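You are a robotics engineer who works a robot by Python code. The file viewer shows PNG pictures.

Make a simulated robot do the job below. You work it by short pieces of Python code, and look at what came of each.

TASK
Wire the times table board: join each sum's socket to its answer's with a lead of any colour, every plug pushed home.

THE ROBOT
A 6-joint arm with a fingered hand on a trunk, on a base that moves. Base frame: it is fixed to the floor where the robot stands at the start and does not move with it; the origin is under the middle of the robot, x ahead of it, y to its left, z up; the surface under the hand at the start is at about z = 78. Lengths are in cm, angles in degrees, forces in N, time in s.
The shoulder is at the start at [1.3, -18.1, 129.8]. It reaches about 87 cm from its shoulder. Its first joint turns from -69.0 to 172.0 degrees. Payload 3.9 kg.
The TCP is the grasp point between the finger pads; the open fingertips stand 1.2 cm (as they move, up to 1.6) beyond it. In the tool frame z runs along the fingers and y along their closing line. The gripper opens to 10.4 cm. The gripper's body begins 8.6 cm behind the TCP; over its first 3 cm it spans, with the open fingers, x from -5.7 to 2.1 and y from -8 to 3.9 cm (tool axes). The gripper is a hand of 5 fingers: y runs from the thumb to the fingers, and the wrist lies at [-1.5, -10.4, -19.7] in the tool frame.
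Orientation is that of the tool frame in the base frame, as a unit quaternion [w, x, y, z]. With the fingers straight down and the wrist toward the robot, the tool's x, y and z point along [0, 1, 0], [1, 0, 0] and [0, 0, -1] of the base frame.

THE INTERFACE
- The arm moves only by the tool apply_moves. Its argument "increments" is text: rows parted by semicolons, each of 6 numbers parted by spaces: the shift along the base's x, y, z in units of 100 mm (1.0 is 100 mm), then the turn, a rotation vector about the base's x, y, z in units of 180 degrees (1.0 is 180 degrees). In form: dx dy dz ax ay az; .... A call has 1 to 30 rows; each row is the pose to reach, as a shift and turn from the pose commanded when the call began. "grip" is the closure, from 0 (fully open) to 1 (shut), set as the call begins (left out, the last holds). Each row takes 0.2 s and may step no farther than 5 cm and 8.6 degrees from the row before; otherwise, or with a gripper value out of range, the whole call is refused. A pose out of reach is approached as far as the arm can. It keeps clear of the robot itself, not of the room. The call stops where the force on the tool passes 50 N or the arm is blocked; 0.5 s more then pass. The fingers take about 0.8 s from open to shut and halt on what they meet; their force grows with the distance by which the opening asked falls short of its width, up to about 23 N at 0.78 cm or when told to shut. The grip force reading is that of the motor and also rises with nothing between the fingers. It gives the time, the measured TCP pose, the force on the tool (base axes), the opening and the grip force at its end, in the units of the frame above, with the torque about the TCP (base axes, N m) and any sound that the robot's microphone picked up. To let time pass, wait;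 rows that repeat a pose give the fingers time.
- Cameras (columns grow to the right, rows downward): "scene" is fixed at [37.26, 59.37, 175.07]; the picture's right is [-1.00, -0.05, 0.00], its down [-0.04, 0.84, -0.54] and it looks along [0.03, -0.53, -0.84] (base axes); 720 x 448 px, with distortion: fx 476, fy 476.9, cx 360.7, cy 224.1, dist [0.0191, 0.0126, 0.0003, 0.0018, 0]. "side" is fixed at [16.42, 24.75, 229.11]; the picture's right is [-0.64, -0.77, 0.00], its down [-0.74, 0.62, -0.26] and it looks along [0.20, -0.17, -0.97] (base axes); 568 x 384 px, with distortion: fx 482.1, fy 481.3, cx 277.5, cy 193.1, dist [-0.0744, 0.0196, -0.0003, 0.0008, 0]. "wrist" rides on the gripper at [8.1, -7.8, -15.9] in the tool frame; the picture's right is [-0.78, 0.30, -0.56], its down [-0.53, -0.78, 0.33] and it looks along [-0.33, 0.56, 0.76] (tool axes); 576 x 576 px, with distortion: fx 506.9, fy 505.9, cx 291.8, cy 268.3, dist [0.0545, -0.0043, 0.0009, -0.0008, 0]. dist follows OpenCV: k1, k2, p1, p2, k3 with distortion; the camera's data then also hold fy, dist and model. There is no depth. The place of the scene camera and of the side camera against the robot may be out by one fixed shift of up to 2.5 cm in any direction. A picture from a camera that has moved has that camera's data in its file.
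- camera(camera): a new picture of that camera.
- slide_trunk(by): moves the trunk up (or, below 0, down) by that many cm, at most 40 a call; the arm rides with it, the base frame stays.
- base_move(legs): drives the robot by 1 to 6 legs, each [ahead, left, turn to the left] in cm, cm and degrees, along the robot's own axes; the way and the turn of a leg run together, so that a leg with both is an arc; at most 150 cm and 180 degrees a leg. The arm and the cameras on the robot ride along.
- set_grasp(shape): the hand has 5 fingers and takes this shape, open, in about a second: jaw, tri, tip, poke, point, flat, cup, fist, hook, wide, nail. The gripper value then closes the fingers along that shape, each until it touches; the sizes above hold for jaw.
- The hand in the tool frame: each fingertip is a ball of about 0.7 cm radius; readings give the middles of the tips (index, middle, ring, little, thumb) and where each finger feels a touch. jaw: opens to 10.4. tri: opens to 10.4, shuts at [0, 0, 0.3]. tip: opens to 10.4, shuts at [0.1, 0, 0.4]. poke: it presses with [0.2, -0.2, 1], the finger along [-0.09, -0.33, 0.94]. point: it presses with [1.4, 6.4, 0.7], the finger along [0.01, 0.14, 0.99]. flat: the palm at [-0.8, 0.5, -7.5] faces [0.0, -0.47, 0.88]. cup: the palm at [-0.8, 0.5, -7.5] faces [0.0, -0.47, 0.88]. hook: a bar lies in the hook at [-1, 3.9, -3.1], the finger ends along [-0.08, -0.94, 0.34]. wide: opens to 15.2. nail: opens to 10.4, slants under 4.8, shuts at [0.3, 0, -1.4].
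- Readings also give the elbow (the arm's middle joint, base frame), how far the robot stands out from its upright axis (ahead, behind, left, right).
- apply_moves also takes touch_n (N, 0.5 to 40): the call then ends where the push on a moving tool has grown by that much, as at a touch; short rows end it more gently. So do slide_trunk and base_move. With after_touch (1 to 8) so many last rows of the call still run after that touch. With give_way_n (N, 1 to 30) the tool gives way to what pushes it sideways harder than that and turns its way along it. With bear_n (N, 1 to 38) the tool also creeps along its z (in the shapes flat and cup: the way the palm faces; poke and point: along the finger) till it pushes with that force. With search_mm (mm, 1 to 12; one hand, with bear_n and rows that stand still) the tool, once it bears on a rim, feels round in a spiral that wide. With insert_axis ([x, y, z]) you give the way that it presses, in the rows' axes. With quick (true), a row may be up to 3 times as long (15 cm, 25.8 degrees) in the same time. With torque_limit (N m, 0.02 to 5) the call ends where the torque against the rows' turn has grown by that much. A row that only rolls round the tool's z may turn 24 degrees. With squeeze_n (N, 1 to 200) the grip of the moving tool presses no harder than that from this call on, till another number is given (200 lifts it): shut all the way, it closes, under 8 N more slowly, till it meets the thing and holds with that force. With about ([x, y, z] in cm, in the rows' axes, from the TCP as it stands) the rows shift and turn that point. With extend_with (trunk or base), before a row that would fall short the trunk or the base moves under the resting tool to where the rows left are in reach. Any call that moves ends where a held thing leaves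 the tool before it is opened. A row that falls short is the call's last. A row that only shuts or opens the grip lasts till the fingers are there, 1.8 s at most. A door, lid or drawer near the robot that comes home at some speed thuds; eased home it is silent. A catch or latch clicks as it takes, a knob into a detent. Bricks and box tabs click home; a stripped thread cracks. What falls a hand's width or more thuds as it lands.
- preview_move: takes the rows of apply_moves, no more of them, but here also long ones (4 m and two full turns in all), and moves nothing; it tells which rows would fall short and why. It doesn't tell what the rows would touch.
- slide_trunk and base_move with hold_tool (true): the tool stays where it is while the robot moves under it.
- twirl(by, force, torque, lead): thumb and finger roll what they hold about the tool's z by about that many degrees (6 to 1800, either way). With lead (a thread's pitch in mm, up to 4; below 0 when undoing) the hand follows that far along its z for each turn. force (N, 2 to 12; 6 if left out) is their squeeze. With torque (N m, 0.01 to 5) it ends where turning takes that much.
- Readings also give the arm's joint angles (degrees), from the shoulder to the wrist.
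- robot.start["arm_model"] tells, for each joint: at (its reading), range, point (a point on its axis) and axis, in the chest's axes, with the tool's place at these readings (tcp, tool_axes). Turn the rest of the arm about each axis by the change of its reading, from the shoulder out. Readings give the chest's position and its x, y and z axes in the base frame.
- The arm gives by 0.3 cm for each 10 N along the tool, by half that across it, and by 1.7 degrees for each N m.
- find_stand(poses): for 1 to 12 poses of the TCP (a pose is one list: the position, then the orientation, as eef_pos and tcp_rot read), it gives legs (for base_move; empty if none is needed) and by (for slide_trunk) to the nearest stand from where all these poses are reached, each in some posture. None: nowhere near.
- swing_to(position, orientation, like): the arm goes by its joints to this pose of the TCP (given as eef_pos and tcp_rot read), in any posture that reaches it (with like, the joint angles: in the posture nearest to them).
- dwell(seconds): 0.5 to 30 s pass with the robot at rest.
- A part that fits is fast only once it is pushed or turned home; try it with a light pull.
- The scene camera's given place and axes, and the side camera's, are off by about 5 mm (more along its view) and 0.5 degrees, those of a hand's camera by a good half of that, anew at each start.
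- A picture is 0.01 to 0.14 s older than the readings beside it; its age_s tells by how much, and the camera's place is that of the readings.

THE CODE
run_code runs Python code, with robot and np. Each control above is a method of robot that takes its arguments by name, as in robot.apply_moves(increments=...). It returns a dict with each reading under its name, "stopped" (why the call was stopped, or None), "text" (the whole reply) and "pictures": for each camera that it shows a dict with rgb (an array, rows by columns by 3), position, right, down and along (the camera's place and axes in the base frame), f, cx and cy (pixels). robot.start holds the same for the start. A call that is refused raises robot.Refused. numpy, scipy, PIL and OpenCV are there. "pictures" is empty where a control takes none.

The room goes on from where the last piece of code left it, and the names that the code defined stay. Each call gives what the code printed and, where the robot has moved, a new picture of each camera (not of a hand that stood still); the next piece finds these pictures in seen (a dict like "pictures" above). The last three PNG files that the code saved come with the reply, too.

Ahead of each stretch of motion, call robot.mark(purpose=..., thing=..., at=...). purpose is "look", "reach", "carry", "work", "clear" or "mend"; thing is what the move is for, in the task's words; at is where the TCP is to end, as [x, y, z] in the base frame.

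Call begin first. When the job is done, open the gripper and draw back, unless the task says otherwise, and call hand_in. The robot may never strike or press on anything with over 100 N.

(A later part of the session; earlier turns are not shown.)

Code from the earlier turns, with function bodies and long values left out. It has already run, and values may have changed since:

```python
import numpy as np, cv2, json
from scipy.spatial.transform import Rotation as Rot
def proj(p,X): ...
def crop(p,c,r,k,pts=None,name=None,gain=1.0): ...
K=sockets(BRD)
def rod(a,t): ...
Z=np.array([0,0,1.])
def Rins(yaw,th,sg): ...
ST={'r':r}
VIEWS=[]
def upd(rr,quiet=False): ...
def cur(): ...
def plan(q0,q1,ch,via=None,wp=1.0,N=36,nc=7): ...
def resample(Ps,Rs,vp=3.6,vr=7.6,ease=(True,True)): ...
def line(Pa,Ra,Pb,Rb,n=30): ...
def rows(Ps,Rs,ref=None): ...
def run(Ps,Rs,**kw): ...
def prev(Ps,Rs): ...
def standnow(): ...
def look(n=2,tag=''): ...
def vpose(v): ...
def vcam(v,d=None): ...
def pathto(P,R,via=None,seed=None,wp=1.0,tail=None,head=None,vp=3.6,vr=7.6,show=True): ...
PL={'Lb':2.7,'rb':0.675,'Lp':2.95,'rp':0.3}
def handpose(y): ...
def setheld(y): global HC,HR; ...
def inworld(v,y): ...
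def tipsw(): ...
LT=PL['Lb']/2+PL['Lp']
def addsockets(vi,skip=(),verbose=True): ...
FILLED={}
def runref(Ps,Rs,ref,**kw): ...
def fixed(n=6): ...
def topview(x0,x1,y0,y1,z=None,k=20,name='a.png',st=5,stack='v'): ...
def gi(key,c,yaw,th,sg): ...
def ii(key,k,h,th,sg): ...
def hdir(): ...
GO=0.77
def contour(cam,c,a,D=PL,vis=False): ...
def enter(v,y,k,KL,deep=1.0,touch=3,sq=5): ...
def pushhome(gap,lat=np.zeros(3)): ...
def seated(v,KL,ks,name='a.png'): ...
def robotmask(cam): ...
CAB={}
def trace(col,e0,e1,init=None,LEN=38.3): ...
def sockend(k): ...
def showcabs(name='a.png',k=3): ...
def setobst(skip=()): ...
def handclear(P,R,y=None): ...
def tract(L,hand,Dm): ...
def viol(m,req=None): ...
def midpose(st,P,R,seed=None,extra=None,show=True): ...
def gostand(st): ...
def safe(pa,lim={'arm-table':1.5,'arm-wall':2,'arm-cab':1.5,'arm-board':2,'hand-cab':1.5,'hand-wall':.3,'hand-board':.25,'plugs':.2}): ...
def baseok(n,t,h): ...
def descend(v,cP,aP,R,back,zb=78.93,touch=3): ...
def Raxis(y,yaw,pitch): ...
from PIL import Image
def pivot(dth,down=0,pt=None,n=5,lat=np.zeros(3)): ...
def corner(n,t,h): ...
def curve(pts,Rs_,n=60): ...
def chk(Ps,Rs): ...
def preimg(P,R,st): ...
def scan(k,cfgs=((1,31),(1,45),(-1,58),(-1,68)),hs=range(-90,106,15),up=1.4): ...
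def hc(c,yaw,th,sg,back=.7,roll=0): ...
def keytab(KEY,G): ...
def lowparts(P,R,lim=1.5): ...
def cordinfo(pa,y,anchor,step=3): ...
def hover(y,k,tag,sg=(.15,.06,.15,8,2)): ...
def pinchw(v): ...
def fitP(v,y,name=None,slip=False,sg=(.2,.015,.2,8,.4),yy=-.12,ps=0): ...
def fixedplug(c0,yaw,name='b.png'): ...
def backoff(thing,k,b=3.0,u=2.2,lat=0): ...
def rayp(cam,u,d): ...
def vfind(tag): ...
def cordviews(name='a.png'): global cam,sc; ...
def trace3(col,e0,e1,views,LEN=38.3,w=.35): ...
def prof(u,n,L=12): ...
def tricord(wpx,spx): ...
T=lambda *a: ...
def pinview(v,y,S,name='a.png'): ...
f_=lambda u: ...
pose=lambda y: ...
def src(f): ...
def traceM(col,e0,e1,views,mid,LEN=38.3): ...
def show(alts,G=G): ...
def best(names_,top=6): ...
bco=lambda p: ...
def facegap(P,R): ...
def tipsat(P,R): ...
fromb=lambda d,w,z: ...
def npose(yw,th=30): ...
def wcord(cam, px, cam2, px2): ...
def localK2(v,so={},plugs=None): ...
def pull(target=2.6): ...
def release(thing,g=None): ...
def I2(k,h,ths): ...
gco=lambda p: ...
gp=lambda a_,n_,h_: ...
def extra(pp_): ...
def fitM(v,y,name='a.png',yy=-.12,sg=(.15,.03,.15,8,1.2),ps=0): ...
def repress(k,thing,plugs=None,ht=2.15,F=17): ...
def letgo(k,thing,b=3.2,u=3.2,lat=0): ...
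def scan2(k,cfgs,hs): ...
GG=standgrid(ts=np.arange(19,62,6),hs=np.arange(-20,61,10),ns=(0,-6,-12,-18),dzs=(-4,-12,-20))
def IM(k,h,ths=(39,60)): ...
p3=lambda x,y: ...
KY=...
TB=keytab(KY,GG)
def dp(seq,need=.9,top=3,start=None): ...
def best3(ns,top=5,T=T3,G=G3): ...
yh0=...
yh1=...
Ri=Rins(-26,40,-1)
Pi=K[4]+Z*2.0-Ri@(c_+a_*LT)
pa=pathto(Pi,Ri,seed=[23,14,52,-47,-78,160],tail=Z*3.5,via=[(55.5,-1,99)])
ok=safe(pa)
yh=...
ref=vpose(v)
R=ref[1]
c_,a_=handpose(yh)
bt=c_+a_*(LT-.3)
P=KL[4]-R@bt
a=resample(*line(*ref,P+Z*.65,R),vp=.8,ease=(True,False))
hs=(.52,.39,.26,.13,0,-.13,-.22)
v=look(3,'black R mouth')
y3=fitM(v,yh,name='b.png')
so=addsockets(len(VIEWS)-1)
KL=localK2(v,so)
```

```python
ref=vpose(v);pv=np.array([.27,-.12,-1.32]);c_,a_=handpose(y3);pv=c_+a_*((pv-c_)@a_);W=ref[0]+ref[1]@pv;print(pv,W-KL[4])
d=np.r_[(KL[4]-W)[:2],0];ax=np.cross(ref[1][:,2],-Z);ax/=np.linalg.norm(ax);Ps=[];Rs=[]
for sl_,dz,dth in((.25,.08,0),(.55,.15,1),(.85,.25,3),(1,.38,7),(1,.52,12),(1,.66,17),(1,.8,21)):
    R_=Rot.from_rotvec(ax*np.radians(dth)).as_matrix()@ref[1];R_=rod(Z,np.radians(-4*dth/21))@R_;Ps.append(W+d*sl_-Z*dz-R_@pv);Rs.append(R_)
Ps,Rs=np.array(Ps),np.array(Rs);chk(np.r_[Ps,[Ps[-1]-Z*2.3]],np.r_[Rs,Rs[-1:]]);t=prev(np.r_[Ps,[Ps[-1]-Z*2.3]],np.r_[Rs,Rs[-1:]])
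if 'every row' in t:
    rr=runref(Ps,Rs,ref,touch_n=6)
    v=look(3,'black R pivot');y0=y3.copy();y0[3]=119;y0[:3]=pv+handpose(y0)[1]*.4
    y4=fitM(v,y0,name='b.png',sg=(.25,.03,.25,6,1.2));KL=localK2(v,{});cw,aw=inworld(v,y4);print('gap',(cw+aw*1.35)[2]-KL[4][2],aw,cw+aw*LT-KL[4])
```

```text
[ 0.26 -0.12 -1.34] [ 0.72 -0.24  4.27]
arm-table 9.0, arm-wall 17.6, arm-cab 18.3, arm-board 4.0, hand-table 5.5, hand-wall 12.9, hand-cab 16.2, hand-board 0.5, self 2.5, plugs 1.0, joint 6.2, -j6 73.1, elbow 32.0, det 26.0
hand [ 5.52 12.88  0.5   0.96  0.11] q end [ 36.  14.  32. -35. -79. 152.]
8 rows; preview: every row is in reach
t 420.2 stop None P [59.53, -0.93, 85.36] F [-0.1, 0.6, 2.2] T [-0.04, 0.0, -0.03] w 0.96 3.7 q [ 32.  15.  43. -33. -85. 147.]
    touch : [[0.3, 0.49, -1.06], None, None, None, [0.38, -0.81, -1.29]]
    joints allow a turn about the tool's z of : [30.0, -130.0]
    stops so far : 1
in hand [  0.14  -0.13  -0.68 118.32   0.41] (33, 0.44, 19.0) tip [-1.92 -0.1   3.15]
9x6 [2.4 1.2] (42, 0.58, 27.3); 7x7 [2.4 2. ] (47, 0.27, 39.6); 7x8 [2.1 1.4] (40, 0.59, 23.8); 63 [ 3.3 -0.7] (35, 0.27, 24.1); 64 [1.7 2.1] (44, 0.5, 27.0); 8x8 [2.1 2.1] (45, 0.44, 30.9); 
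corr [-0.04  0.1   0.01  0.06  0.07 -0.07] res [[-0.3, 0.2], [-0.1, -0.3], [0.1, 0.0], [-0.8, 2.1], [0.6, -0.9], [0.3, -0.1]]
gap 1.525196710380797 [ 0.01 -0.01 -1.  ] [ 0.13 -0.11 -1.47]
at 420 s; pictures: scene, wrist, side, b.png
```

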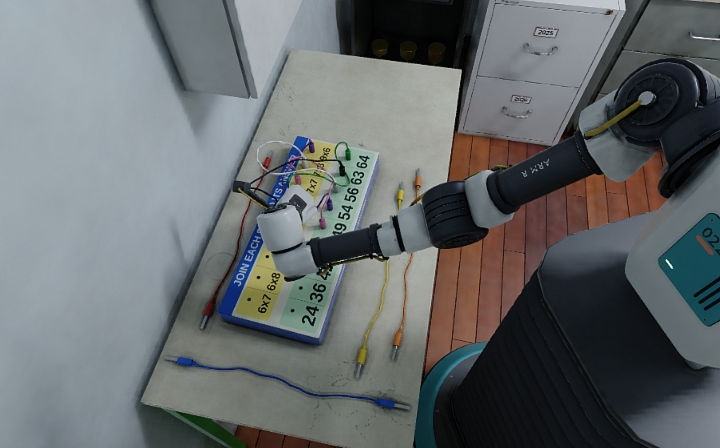

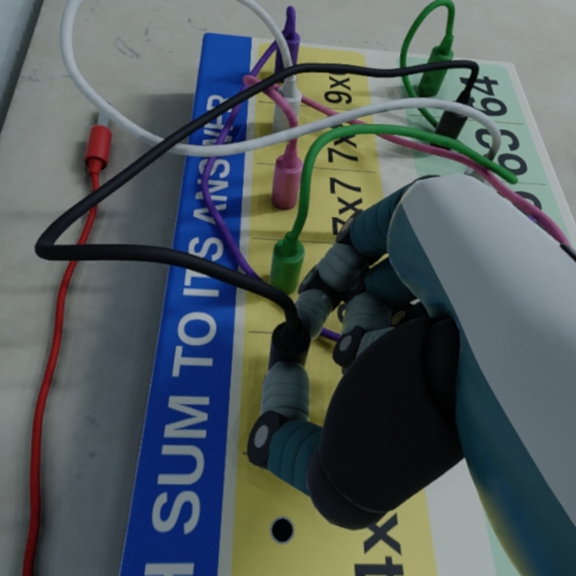

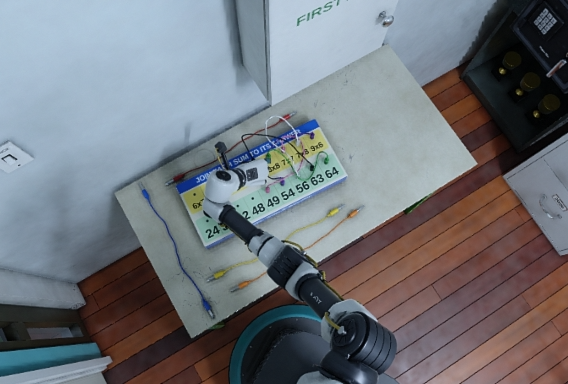

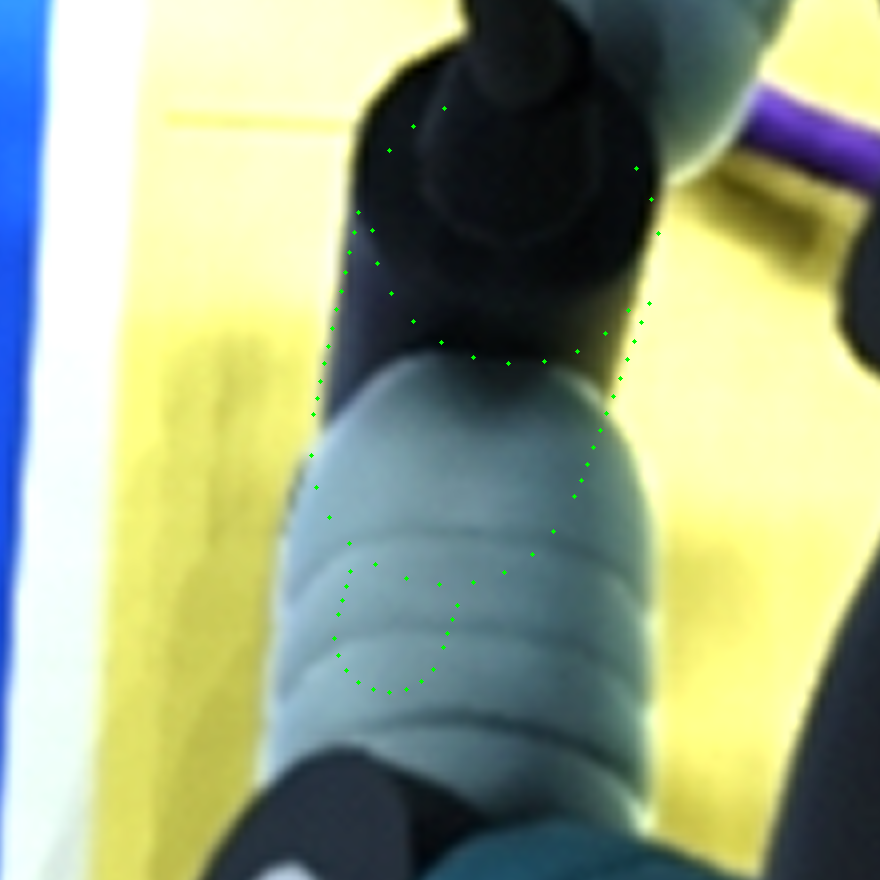

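```python
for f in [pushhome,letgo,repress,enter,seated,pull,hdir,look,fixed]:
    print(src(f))
print(cur())
```

```text
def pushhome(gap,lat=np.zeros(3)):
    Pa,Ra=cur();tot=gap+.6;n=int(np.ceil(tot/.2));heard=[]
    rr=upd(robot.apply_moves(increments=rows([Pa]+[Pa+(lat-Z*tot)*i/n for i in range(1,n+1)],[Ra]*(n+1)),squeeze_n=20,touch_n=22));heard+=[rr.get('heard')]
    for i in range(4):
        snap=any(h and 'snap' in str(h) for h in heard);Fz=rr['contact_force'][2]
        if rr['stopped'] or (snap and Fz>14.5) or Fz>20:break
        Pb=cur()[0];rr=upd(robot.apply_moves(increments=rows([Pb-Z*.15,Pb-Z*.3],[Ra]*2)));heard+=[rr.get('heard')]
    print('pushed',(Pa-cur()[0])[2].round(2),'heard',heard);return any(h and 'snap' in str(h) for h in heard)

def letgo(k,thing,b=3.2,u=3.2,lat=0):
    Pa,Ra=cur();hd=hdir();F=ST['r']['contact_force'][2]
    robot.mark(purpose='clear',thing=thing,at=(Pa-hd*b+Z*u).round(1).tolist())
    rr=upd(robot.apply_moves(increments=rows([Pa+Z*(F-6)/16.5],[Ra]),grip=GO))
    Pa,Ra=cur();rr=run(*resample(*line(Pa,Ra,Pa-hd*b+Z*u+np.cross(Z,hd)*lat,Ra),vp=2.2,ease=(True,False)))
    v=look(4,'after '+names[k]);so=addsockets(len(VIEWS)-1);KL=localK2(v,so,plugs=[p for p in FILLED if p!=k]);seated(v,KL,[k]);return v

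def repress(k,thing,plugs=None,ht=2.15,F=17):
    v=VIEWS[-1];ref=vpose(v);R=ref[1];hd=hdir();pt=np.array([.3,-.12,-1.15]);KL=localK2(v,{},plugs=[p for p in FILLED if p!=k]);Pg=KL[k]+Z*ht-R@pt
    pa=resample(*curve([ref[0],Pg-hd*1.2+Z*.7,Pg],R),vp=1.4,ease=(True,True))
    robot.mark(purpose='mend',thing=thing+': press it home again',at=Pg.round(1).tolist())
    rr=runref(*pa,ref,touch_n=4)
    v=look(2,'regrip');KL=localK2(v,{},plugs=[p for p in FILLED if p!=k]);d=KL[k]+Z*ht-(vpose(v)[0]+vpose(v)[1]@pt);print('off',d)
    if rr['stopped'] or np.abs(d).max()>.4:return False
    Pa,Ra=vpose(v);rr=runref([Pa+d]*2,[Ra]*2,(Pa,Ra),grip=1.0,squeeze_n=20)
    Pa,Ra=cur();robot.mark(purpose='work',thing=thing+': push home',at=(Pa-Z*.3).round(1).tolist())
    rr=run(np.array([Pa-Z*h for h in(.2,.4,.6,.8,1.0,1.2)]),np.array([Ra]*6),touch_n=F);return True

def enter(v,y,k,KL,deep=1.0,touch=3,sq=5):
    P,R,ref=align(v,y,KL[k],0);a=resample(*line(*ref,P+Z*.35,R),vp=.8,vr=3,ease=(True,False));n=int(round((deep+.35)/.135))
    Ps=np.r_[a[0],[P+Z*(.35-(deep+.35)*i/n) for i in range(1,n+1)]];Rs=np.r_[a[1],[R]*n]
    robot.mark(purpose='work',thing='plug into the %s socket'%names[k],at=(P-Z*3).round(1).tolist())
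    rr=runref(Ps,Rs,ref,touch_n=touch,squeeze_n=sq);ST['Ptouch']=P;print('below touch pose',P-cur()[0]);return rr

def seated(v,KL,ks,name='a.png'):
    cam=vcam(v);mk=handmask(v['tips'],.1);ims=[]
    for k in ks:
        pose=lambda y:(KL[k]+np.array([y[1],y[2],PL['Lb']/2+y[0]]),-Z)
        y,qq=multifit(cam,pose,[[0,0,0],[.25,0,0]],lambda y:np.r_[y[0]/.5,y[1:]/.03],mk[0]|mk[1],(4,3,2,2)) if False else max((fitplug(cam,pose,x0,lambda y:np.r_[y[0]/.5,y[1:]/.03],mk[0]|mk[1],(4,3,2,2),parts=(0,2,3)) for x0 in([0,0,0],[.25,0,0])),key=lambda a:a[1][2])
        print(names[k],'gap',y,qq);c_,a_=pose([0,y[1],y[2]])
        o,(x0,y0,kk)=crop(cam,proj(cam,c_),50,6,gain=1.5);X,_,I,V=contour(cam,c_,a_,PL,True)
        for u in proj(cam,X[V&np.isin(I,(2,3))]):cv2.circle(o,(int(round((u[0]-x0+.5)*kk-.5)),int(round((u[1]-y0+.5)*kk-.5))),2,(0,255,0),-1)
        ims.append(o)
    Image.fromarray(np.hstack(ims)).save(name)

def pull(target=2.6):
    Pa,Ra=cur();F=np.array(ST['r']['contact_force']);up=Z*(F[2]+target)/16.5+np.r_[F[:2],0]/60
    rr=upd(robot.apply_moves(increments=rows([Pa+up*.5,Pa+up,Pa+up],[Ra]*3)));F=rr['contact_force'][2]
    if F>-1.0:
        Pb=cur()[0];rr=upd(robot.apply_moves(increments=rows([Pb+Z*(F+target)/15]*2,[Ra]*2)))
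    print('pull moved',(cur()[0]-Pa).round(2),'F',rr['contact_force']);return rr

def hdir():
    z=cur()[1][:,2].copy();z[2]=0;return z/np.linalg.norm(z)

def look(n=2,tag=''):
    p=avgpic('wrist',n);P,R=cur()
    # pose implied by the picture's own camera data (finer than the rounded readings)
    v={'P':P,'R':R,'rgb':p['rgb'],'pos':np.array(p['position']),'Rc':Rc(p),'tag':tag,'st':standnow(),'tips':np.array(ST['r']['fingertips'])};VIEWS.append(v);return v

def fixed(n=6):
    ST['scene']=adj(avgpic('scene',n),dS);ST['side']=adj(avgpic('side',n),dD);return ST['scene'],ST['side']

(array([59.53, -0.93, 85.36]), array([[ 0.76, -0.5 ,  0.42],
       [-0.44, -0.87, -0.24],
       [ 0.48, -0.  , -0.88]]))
at 420 s; pictures: none, as the robot has not moved
```

```python
robot.mark(purpose='work',thing='black plug home in the 9x7 socket',at=[59.5,-0.9,83.3])
ok=pushhome(1.8,lat=-.05*hdir());print(ok,cur()[0],ST['r']['contact_force'],ST['r'].get('gripper_opening'))
v=look(3,'pressed 9x7');Image.fromarray(v['rgb'].astype(np.uint8)).save('a.png')
```

```text
t 423.3 stop None P [59.37, -1.04, 83.23] F [-3.9, 4.0, 7.9] T [-0.03, -0.03, -0.01] w 0.81 19.9 q [ 34.  14.  35. -34. -80. 150.]
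    touch : [[0.48, 0.54, -1.35], None, None, None, [0.53, -0.76, -1.36]]
    joints allow a turn about the tool's z of : [30.0, -120.0]
    stops so far : 1
t 424.0 stop None P [59.47, -0.98, 82.94] F [-4.9, 5.0, 8.4] T [-0.07, -0.06, 0.03] w 0.8 20.1 q [ 34.  14.  34. -34. -80. 151.]
    touch : [[0.47, 0.45, -1.5], None, None, None, [0.47, -0.8, -1.53]]
    joints allow a turn about the tool's z of : [30.0, -120.0]
    stops so far : 1
t 424.7 stop None P [59.38, -0.98, 82.81] F [-6.0, 5.0, 12.0] T [-0.03, -0.06, 0.0] w 0.86 19.9 q [ 35.  14.  34. -34. -79. 151.]
    touch : [[0.65, 0.46, -1.47], None, None, None, [0.51, -0.77, -1.66]]
    joints allow a turn about the tool's z of : [20.0, -120.0]
    stops so far : 1
t 425.4 stop None P [59.48, -0.94, 82.67] F [-6.5, 5.4, 16.3] T [-0.01, -0.08, 0.0] w 0.9 20.5 q [ 35.  14.  32. -34. -78. 151.]
    touch : [[0.64, 0.51, -1.49], None, None, None, [0.35, -0.82, -1.52]]
    joints allow a turn about the tool's z of : [20.0, -120.0]
    stops so far : 1
t 426.2 stop None P [59.45, -0.95, 82.24] F [-5.9, 6.0, 14.7] T [-0.06, -0.06, -0.01] w 0.94 19.7 q [ 36.  14.  31. -35. -78. 152.]
    touch : [[0.63, 0.47, -1.58], None, None, None, [0.47, -0.81, -1.6]]
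    joints allow a turn about the tool's z of : [20.0, -120.0]
    stops so far : 1
pushed 3.12 heard [None, None, None, None, None]
False [59.45 -0.95 82.24] [-5.9, 6.0, 14.7] None
at 426 s; pictures: scene, wrist, side, a.png
```

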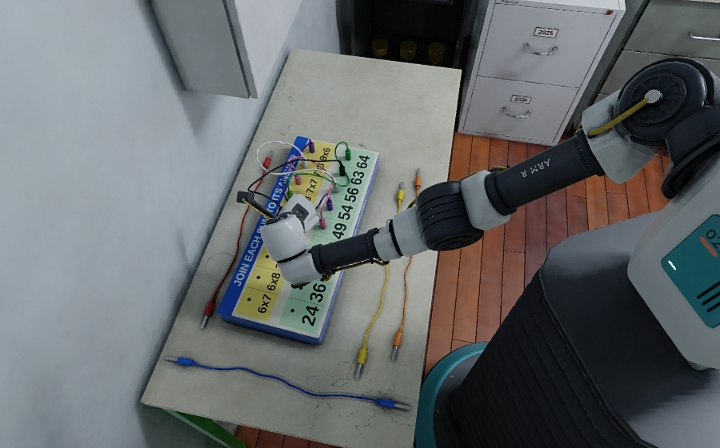

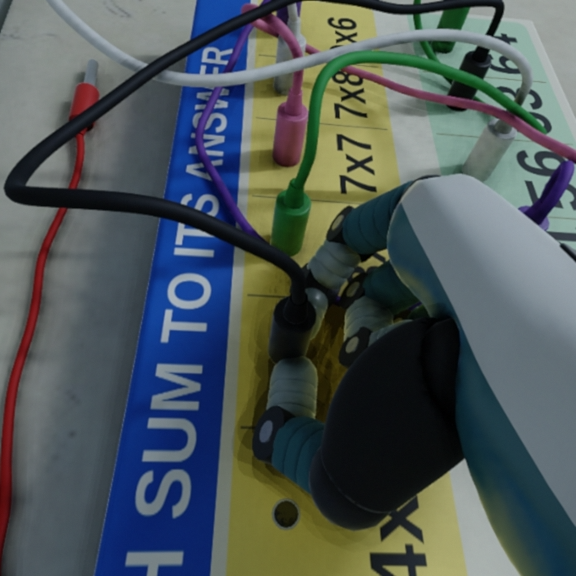

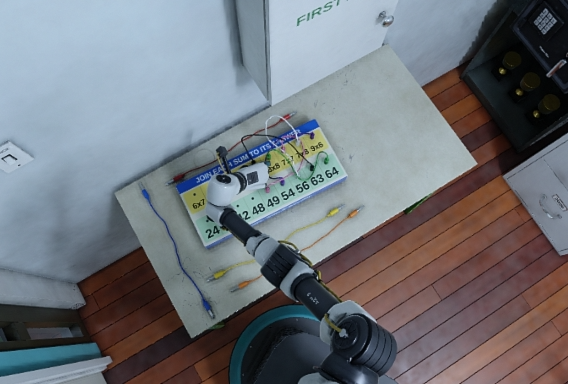

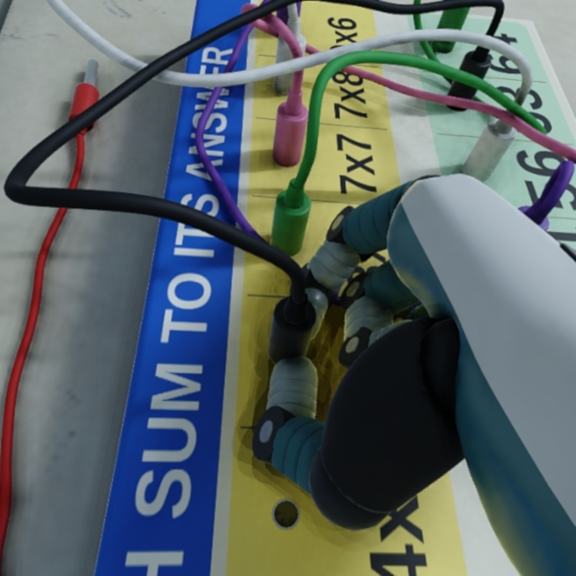

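```python
cam=vcam(v)
o,(x0,y0,kk)=crop(cam,proj(cam,K[4]+Z*1.5),110,4,gain=2.2);Image.fromarray(o).save('b.png')
so=addsockets(len(VIEWS)-1);KL=localK2(v,so,plugs=[p for p in FILLED if p!=4]);seated(v,KL,[4,5],'c.png')
print(tipsw(),KL[4],KL[5]);print(cur())
```

```text
socket px off {3: [6.3, 1.2]}
7x7 [3.7 1.7] (47, 0.26, 38.1); 56 [3.8 0.8] (45, 0.21, 30.6); 63 [2.8 1. ] (40, 0.42, 26.2); 8x8 [3.9 1.5] (44, 0.43, 30.7); 
corr [-0.15  0.05 -0.03  0.07  0.11  0.05] res [[-0.3, 0.1], [-0.0, -0.2], [-0.4, 0.1], [0.2, -0.0], [0.4, -0.1]]
9x7 gap [ 0.67  0.07 -0.03] (24, 0.29, 12.9)
8x8 gap [-0.01  0.02 -0.  ] (44, 0.3, 30.9)
[[58.7  -1.57 83.91]
 [56.4   1.02 86.93]
 [54.98  2.05 86.84]
 [53.96  2.81 86.68]
 [59.5   0.44 83.84]] [59.16 -0.55 83.09] [58.02 -5.64 83.09]
(array([59.45, -0.95, 82.24]), array([[ 0.76, -0.5 ,  0.42],
       [-0.44, -0.86, -0.24],
       [ 0.48, -0.  , -0.88]]))
at 426 s; pictures: b.png, c.png
```

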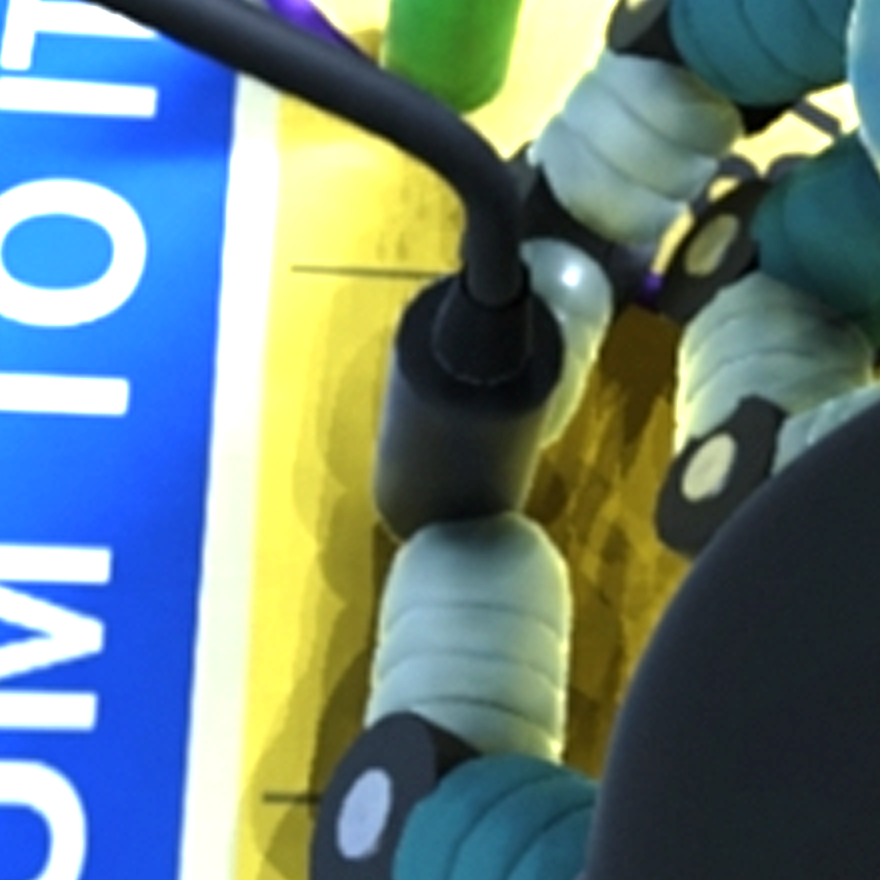

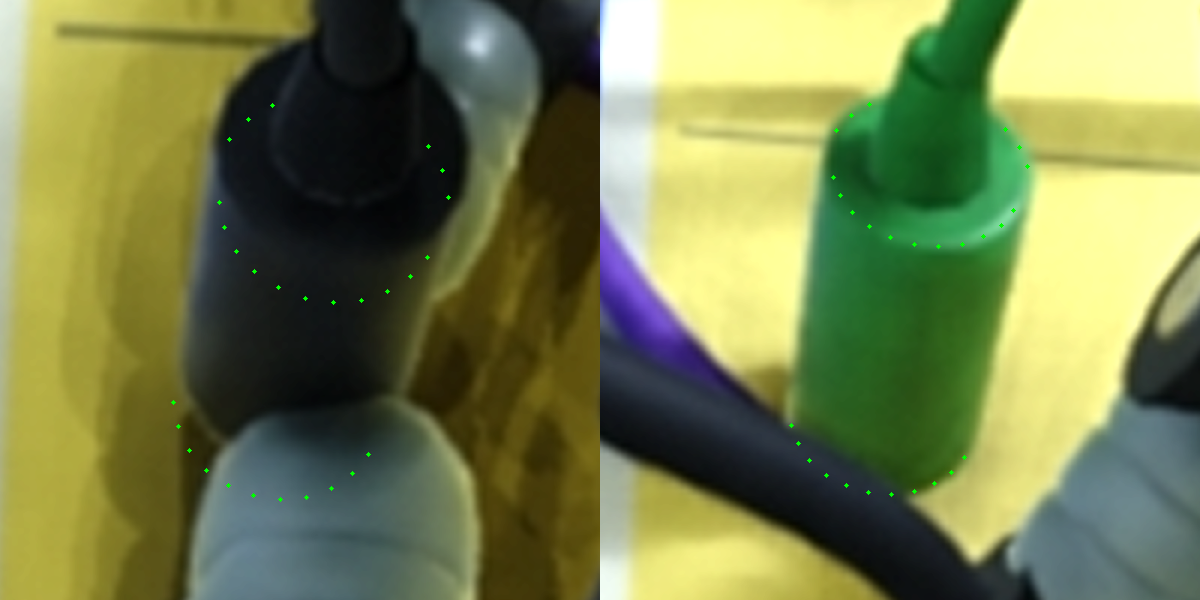

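```python
Pa,Ra=cur();pt=np.array([.3,-.17,-1.15])
Pg=KL[4]+Z*(1.3+2.7+.75)-Ra@pt
print(Pg,Pg-Pa)
robot.mark(purpose='mend',thing='black plug in 9x7: grip anew at the collar',at=Pg.round(1).tolist())
setheld(None)
rr=upd(robot.apply_moves(increments=rows([Pa+Z*.35+np.array([-.06,.06,0])],[Ra]),grip=GO))
Pa,Ra=cur()
rr=run(*resample(*line(Pa,Ra,Pg,Ra),vp=1.4,ease=(True,True)),touch_n=5)
v=look(3,'collar 9x7');so=addsockets(len(VIEWS)-1);KL=localK2(v,so,plugs=[p for p in FILLED if p!=4])
cam=vcam(v)
o,(x0,y0,kk)=crop(cam,proj(cam,K[4]+Z*2.5),110,4,gain=2.2)
for g in (1.3,):
    c_=KL[4]+Z*(g+1.35);X,_,I,V=contour(cam,c_,-Z,PL,True)
    for u in proj(cam,X[V]):cv2.circle(o,(int(round((u[0]-x0+.5)*kk-.5)),int(round((u[1]-y0+.5)*kk-.5))),2,(0,255,0),-1)
Image.fromarray(o).save('b.png');print(KL[4],vpose(v)[0]+vpose(v)[1]@pt,tipsw())
```

```text
[59.33 -0.84 86.69] [-0.12  0.11  4.45]
t 426.9 stop None P [59.29, -1.05, 82.3] F [-4.5, 0.6, 8.0] T [0.09, 0.0, 0.13] w 1.95 0.0 q [ 35.  14.  32. -34. -78. 151.]
    touch : [[-0.13, 1.84, -0.93], None, None, None, [0.08, -1.17, -1.1]]
    joints allow a turn about the tool's z of : [20.0, -120.0]
    stops so far : 1
t 429.6 stop None P [59.48, -0.88, 86.41] F [0.5, -0.1, -0.6] T [0.0, 0.03, -0.04] w 2.48 0.0 q [ 32.  15.  46. -32. -87. 145.]
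    joints allow a turn about the tool's z of : [30.0, -290.0]
    stops so far : 1
socket px off {3: [-0.3, 0.1]}
9x6 [0.4 0.2] (46, 0.48, 31.3); 7x7 [0.2 0.3] (48, 0.21, 40.7); 7x8 [-0.1 -0.1] (46, 0.49, 31.2); 63 [-0.1  0.7] (40, 0.48, 23.8); 64 [-0.1  0.4] (46, 0.26, 34.3); 8x8 [-0.5  0.1] (50, 0.26, 36.2); 
corr [-0.   -0.   -0.01 -0.   -0.05 -0.04] res [[-0.1, -0.0], [-0.3, 0.0], [-0.2, -0.1], [0.1, 0.3], [0.0, -0.3], [0.1, -0.0], [0.3, 0.1]]
[59.34 -0.62 83.11] [59.38 -0.45 87.47] [[58.13 -2.27 87.72]
 [57.06  1.01 90.13]
 [55.65  2.15 90.01]
 [54.61  2.9  90.18]
 [60.02  1.1  87.8 ]]
at 430 s; pictures: scene, wrist, side, b.png
```

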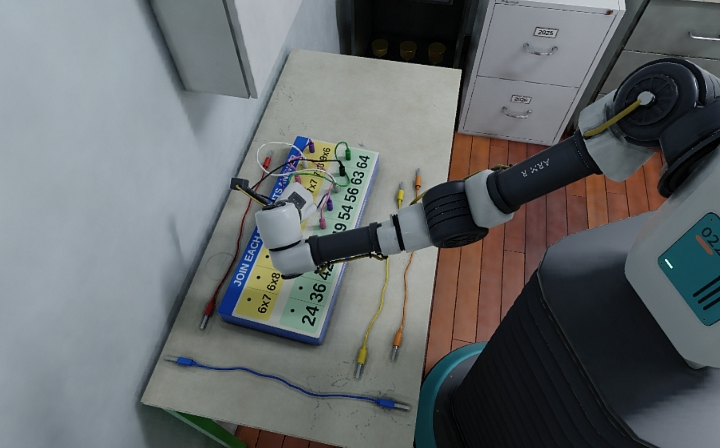

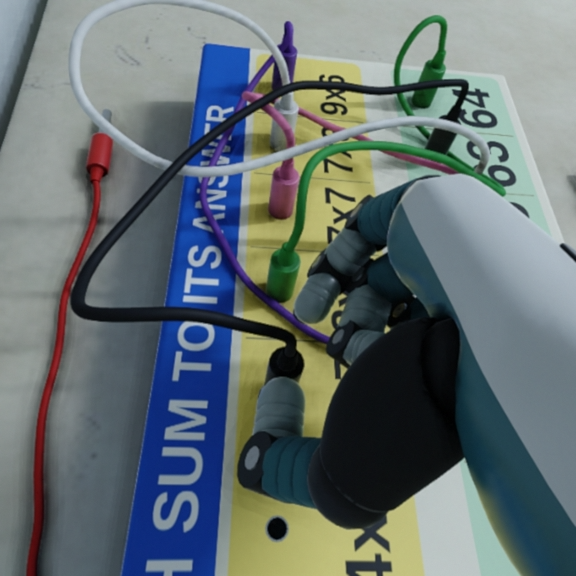

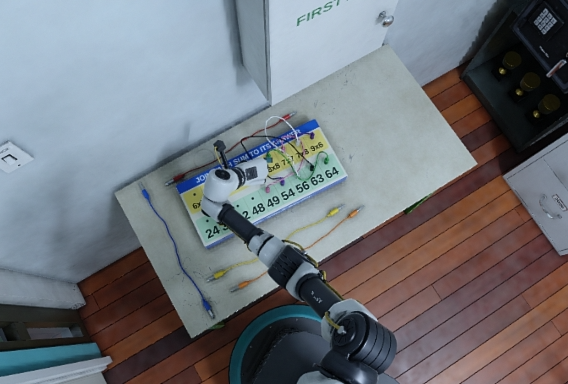

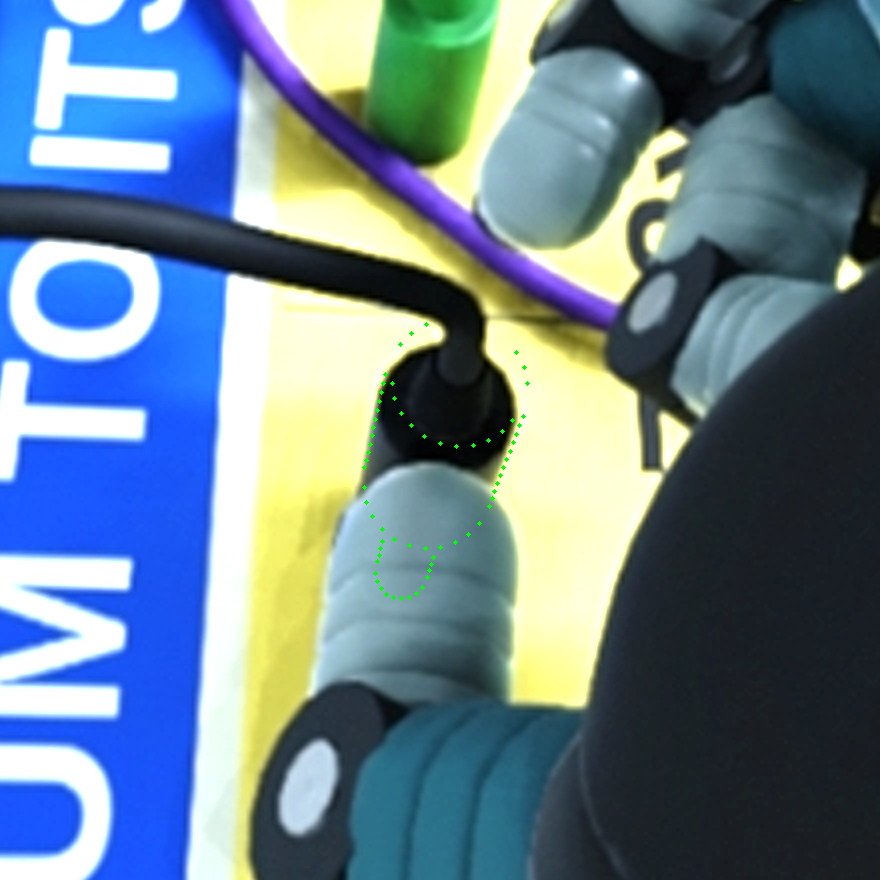

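```python
Pa,Ra=vpose(v);d=KL[4]-(Pa+Ra@pt);d[2]=0;print(d)
rr=runref([Pa+d]*2,[Ra]*2,(Pa,Ra),grip=1.0,squeeze_n=20)
robot.mark(purpose='work',thing='black plug home in the 9x7 socket',at=(cur()[0]-Z*1.1).round(1).tolist())
ok=pushhome(.85);print(ok,cur()[0],ST['r']['contact_force'])
v=look(3,'pressed 9x7 b');so=addsockets(len(VIEWS)-1);KL=localK2(v,so,plugs=[p for p in FILLED if p!=4]);print(tipsw())
```

```text
[-0.03 -0.17  0.  ]
t 430.5 stop None P [59.39, -0.99, 86.38] F [-0.6, 0.2, 0.1] T [0.01, -0.03, -0.02] w 0.86 0.1 q [ 32.  15.  46. -32. -87. 145.]
    joints allow a turn about the tool's z of : [40.0, -290.0]
    stops so far : 1
t 433.0 stop None P [59.52, -0.9, 85.55] F [-1.3, 2.2, 10.3] T [0.0, 0.03, 0.0] w 0.3 18.7 q [ 32.  15.  43. -33. -85. 147.]
    touch : [[0.35, 0.22, -0.86], None, None, None, [0.18, -0.57, -0.8]]
    joints allow a turn about the tool's z of : [30.0, -130.0]
    stops so far : 1
t 433.8 stop None P [59.55, -1.1, 85.39] F [-1.2, 0.8, 11.7] T [0.0, -0.03, -0.02] w 0.26 20.4 q [ 33.  15.  42. -33. -84. 147.]
    touch : [[0.11, 0.24, -0.72], None, None, None, [0.09, -0.46, -0.82]]
    joints allow a turn about the tool's z of : [30.0, -130.0]
    heard : snap
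    stops so far : 1
t 434.5 stop None P [59.55, -1.1, 85.36] F [-3.4, 0.7, 17.1] T [0.0, 0.03, -0.03] w 0.3 19.9 q [ 33.  14.  40. -33. -84. 147.]
    touch : [[0.09, 0.22, -0.86], None, None, None, [0.09, -0.52, -0.77]]
    joints allow a turn about the tool's z of : [30.0, -130.0]
    stops so far : 1
pushed 1.02 heard [None, 'snap', None]
True [59.55 -1.1  85.36] [-3.4, 0.7, 17.1]
socket px off {3: [1.7, -0.0]}
7x7 [1.1 1.7] (48, 0.25, 40.0); 7x8 [1.1 0.4] (41, 0.59, 23.3); 63 [0.8 0.3] (36, 0.51, 21.3); 64 [0.1 1.9] (42, 0.29, 32.5); 8x8 [0.9 1.1] (50, 0.46, 34.6); 
corr [-0.06 -0.   -0.07  0.03  0.02  0.01] res [[-0.1, 0.1], [-0.1, -0.6], [-0.2, 0.8], [-0.3, 0.7], [0.3, -0.8], [0.3, -0.3]]
[[58.87 -1.48 86.8 ]
 [56.65  0.93 90.07]
 [55.14  1.85 89.83]
 [54.09  2.66 89.8 ]
 [59.64  0.02 86.99]]
at 435 s; pictures: scene, wrist, side
```

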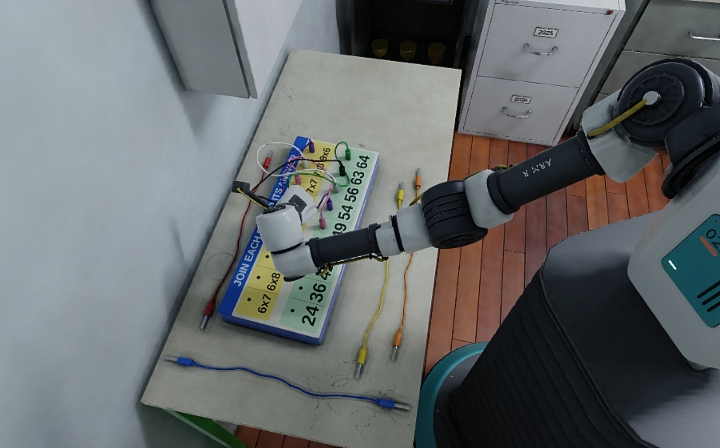

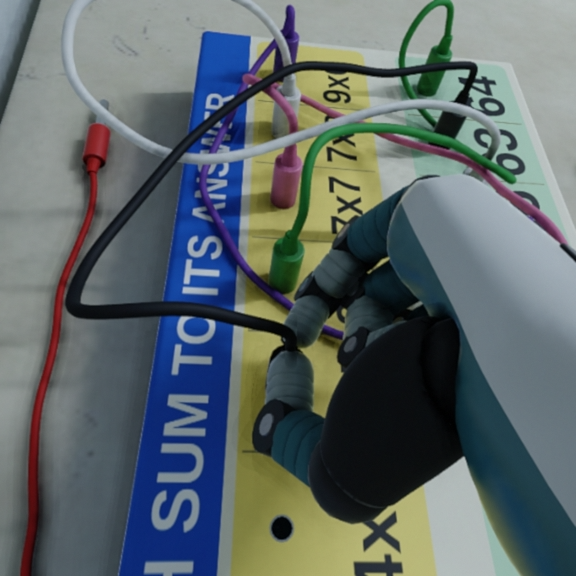

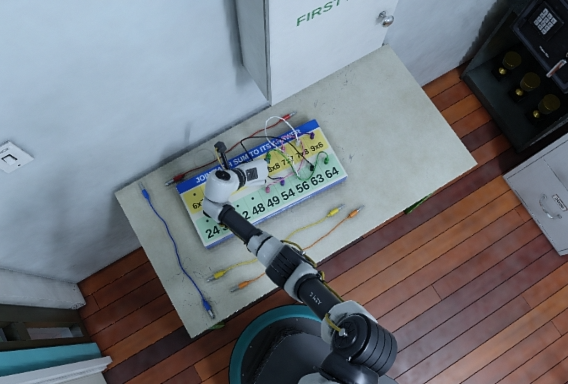

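```python
FILLED[4]='black'
v=letgo(4,'black plug in 9x7',b=3.4,u=1.6)
cam=vcam(v);o,_=crop(cam,proj(cam,K[4]+Z*1.5),70,6,gain=2.2);Image.fromarray(o).save('b.png')
```

```text
t 435.9 stop None P [59.52, -0.98, 84.91] F [0.4, -0.2, -1.1] T [-0.02, -0.03, 0.01] w 2.57 0.0 q [ 33.  14.  42. -32. -85. 147.]
    joints allow a turn about the tool's z of : [30.0, -130.0]
    stops so far : 1
t 437.7 stop None P [56.49, 0.6, 86.66] F [1.1, 0.1, -0.2] T [-0.01, -0.01, -0.03] w 2.57 0.1 q [ 25.  13.  58. -32. -93. 144.]
    joints allow a turn about the tool's z of : [30.0, -300.0]
    stops so far : 1
socket px off {3: [2.1, 2.8]}
9x6 [1.3 1.5] (41, 0.39, 26.3); 7x7 [1.6 2. ] (44, 0.29, 35.4); 63 [1.4 1.9] (43, 0.54, 25.0); 64 [1.1 2. ] (45, 0.47, 32.3); 8x8 [1.6 2.2] (49, 0.47, 36.2); 
corr [-0.07  0.09 -0.03  0.05 -0.01 -0.01] res [[-0.1, -0.0], [0.0, 0.3], [-0.1, 0.0], [-0.1, -0.1], [0.1, -0.2], [0.0, -0.0]]
9x7 gap [-0.08  0.05  0.  ] (50, 0.53, 32.6)
at 438 s; pictures: scene, wrist, side, a.png, b.png
```

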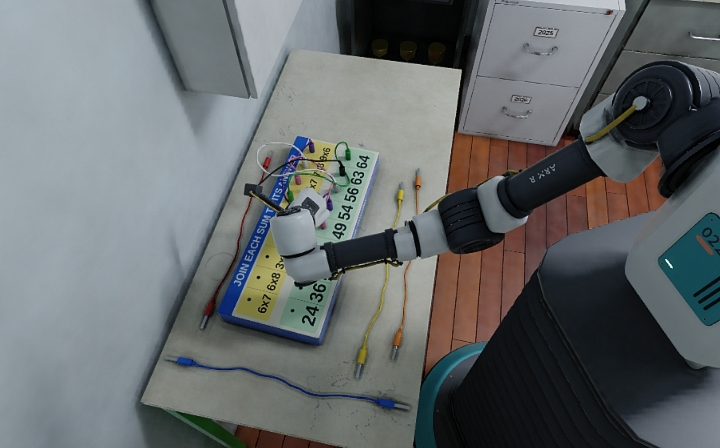

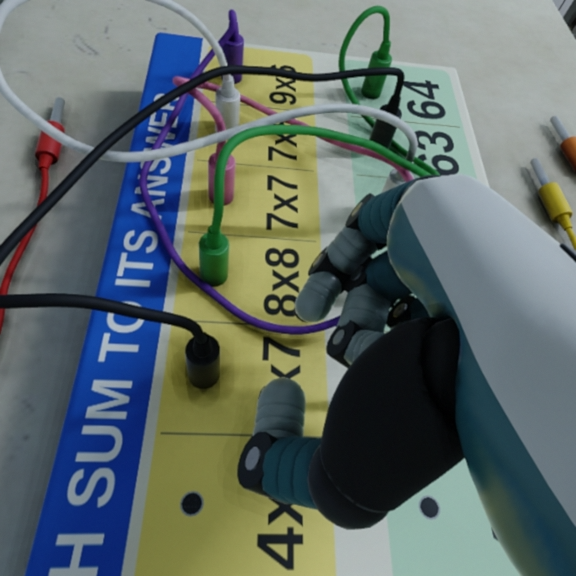

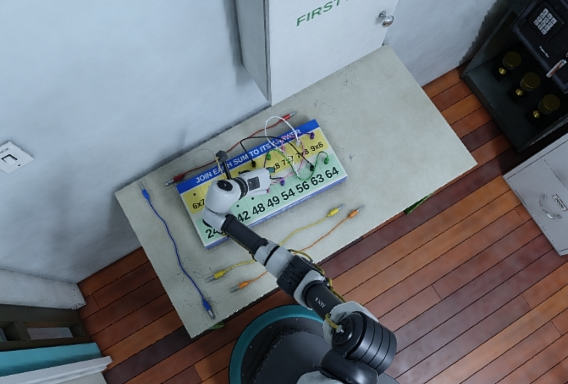

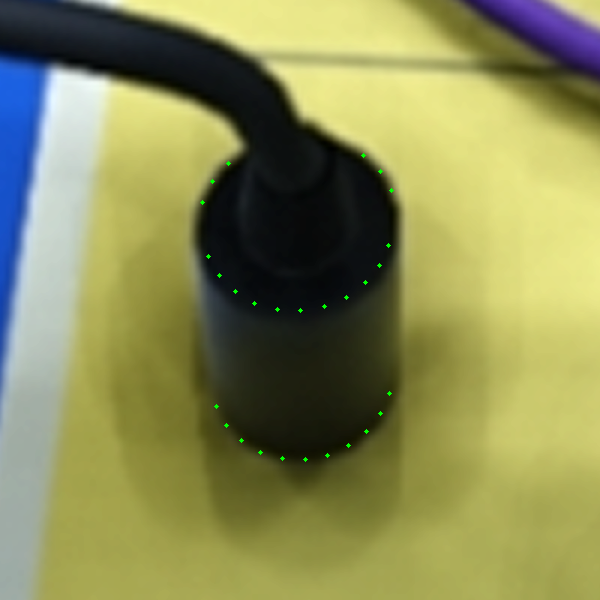

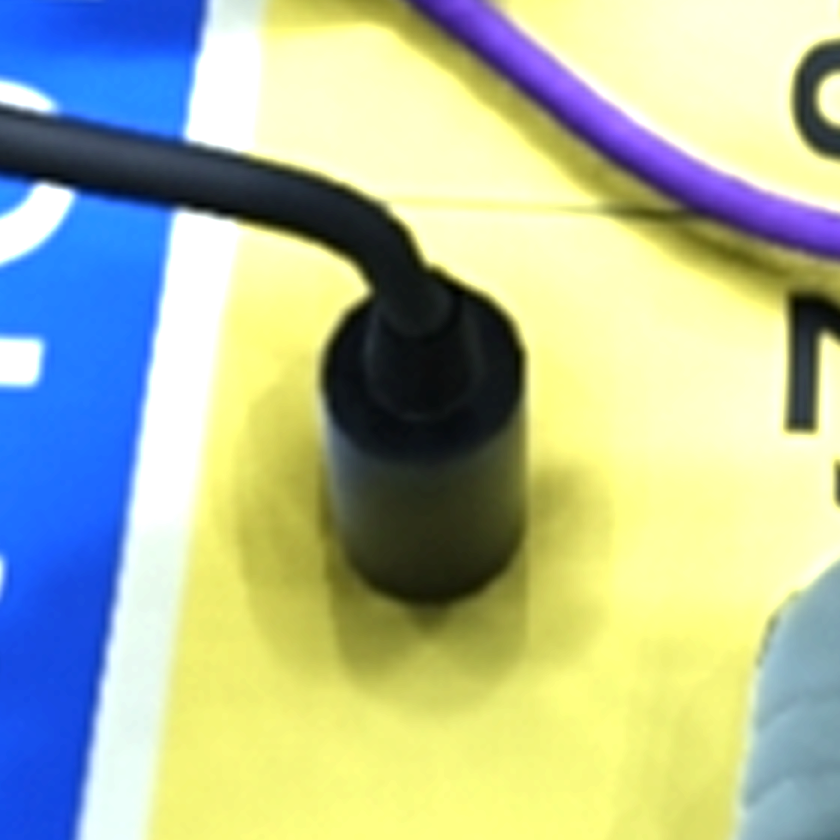

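```python
fixed();topview(15,85,-30,50,k=12,stack='h');print(list(KY.keys()),np.array(GG).shape,list(TB.keys()),standnow());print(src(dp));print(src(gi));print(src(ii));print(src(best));print(list(CAB.keys()));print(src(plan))
```

```text
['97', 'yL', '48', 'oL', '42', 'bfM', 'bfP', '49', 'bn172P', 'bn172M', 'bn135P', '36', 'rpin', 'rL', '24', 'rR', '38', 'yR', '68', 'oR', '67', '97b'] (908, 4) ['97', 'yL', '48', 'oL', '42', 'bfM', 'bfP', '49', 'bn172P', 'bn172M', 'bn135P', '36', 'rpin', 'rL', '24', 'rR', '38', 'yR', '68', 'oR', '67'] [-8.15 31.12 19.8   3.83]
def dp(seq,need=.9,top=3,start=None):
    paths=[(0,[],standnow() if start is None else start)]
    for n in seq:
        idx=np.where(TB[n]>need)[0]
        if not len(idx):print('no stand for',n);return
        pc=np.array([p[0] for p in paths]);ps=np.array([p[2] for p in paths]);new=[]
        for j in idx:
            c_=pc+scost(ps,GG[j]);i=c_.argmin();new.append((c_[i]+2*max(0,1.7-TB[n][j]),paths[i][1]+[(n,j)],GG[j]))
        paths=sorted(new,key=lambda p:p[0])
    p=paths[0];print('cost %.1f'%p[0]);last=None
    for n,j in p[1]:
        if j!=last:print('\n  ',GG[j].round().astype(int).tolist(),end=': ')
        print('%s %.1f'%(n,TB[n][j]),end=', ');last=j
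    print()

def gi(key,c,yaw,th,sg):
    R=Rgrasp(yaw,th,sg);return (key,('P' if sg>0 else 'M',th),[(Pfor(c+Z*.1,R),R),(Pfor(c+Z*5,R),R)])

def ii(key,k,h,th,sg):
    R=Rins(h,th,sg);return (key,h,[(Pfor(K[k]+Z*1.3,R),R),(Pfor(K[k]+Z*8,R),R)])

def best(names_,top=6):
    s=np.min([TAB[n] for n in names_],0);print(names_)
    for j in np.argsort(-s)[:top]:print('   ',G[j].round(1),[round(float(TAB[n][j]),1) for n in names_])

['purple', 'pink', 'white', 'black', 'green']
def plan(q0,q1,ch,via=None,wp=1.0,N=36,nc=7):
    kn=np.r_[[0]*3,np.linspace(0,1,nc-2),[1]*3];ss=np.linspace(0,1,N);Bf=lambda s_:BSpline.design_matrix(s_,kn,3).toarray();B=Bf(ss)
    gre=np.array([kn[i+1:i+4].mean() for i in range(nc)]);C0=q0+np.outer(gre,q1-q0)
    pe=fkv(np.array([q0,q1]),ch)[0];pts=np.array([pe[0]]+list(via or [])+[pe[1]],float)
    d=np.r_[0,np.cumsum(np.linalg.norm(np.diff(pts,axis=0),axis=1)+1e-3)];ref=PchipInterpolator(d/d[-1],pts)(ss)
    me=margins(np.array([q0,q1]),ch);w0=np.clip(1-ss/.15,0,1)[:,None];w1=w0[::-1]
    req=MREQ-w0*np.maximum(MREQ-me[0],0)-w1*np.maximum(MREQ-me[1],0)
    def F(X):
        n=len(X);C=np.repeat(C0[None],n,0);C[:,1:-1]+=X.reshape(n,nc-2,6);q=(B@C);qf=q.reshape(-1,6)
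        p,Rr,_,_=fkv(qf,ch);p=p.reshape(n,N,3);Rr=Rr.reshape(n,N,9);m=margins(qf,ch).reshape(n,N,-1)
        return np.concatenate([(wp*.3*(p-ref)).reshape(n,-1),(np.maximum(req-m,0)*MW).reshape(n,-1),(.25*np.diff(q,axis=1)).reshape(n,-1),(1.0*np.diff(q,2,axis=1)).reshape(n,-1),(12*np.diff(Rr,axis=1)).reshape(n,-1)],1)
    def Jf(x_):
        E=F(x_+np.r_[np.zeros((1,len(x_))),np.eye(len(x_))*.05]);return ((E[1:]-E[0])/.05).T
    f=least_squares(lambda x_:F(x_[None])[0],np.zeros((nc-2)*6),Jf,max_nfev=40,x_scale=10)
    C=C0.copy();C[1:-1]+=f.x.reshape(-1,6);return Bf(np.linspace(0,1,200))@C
at 438 s; pictures: a.png
```

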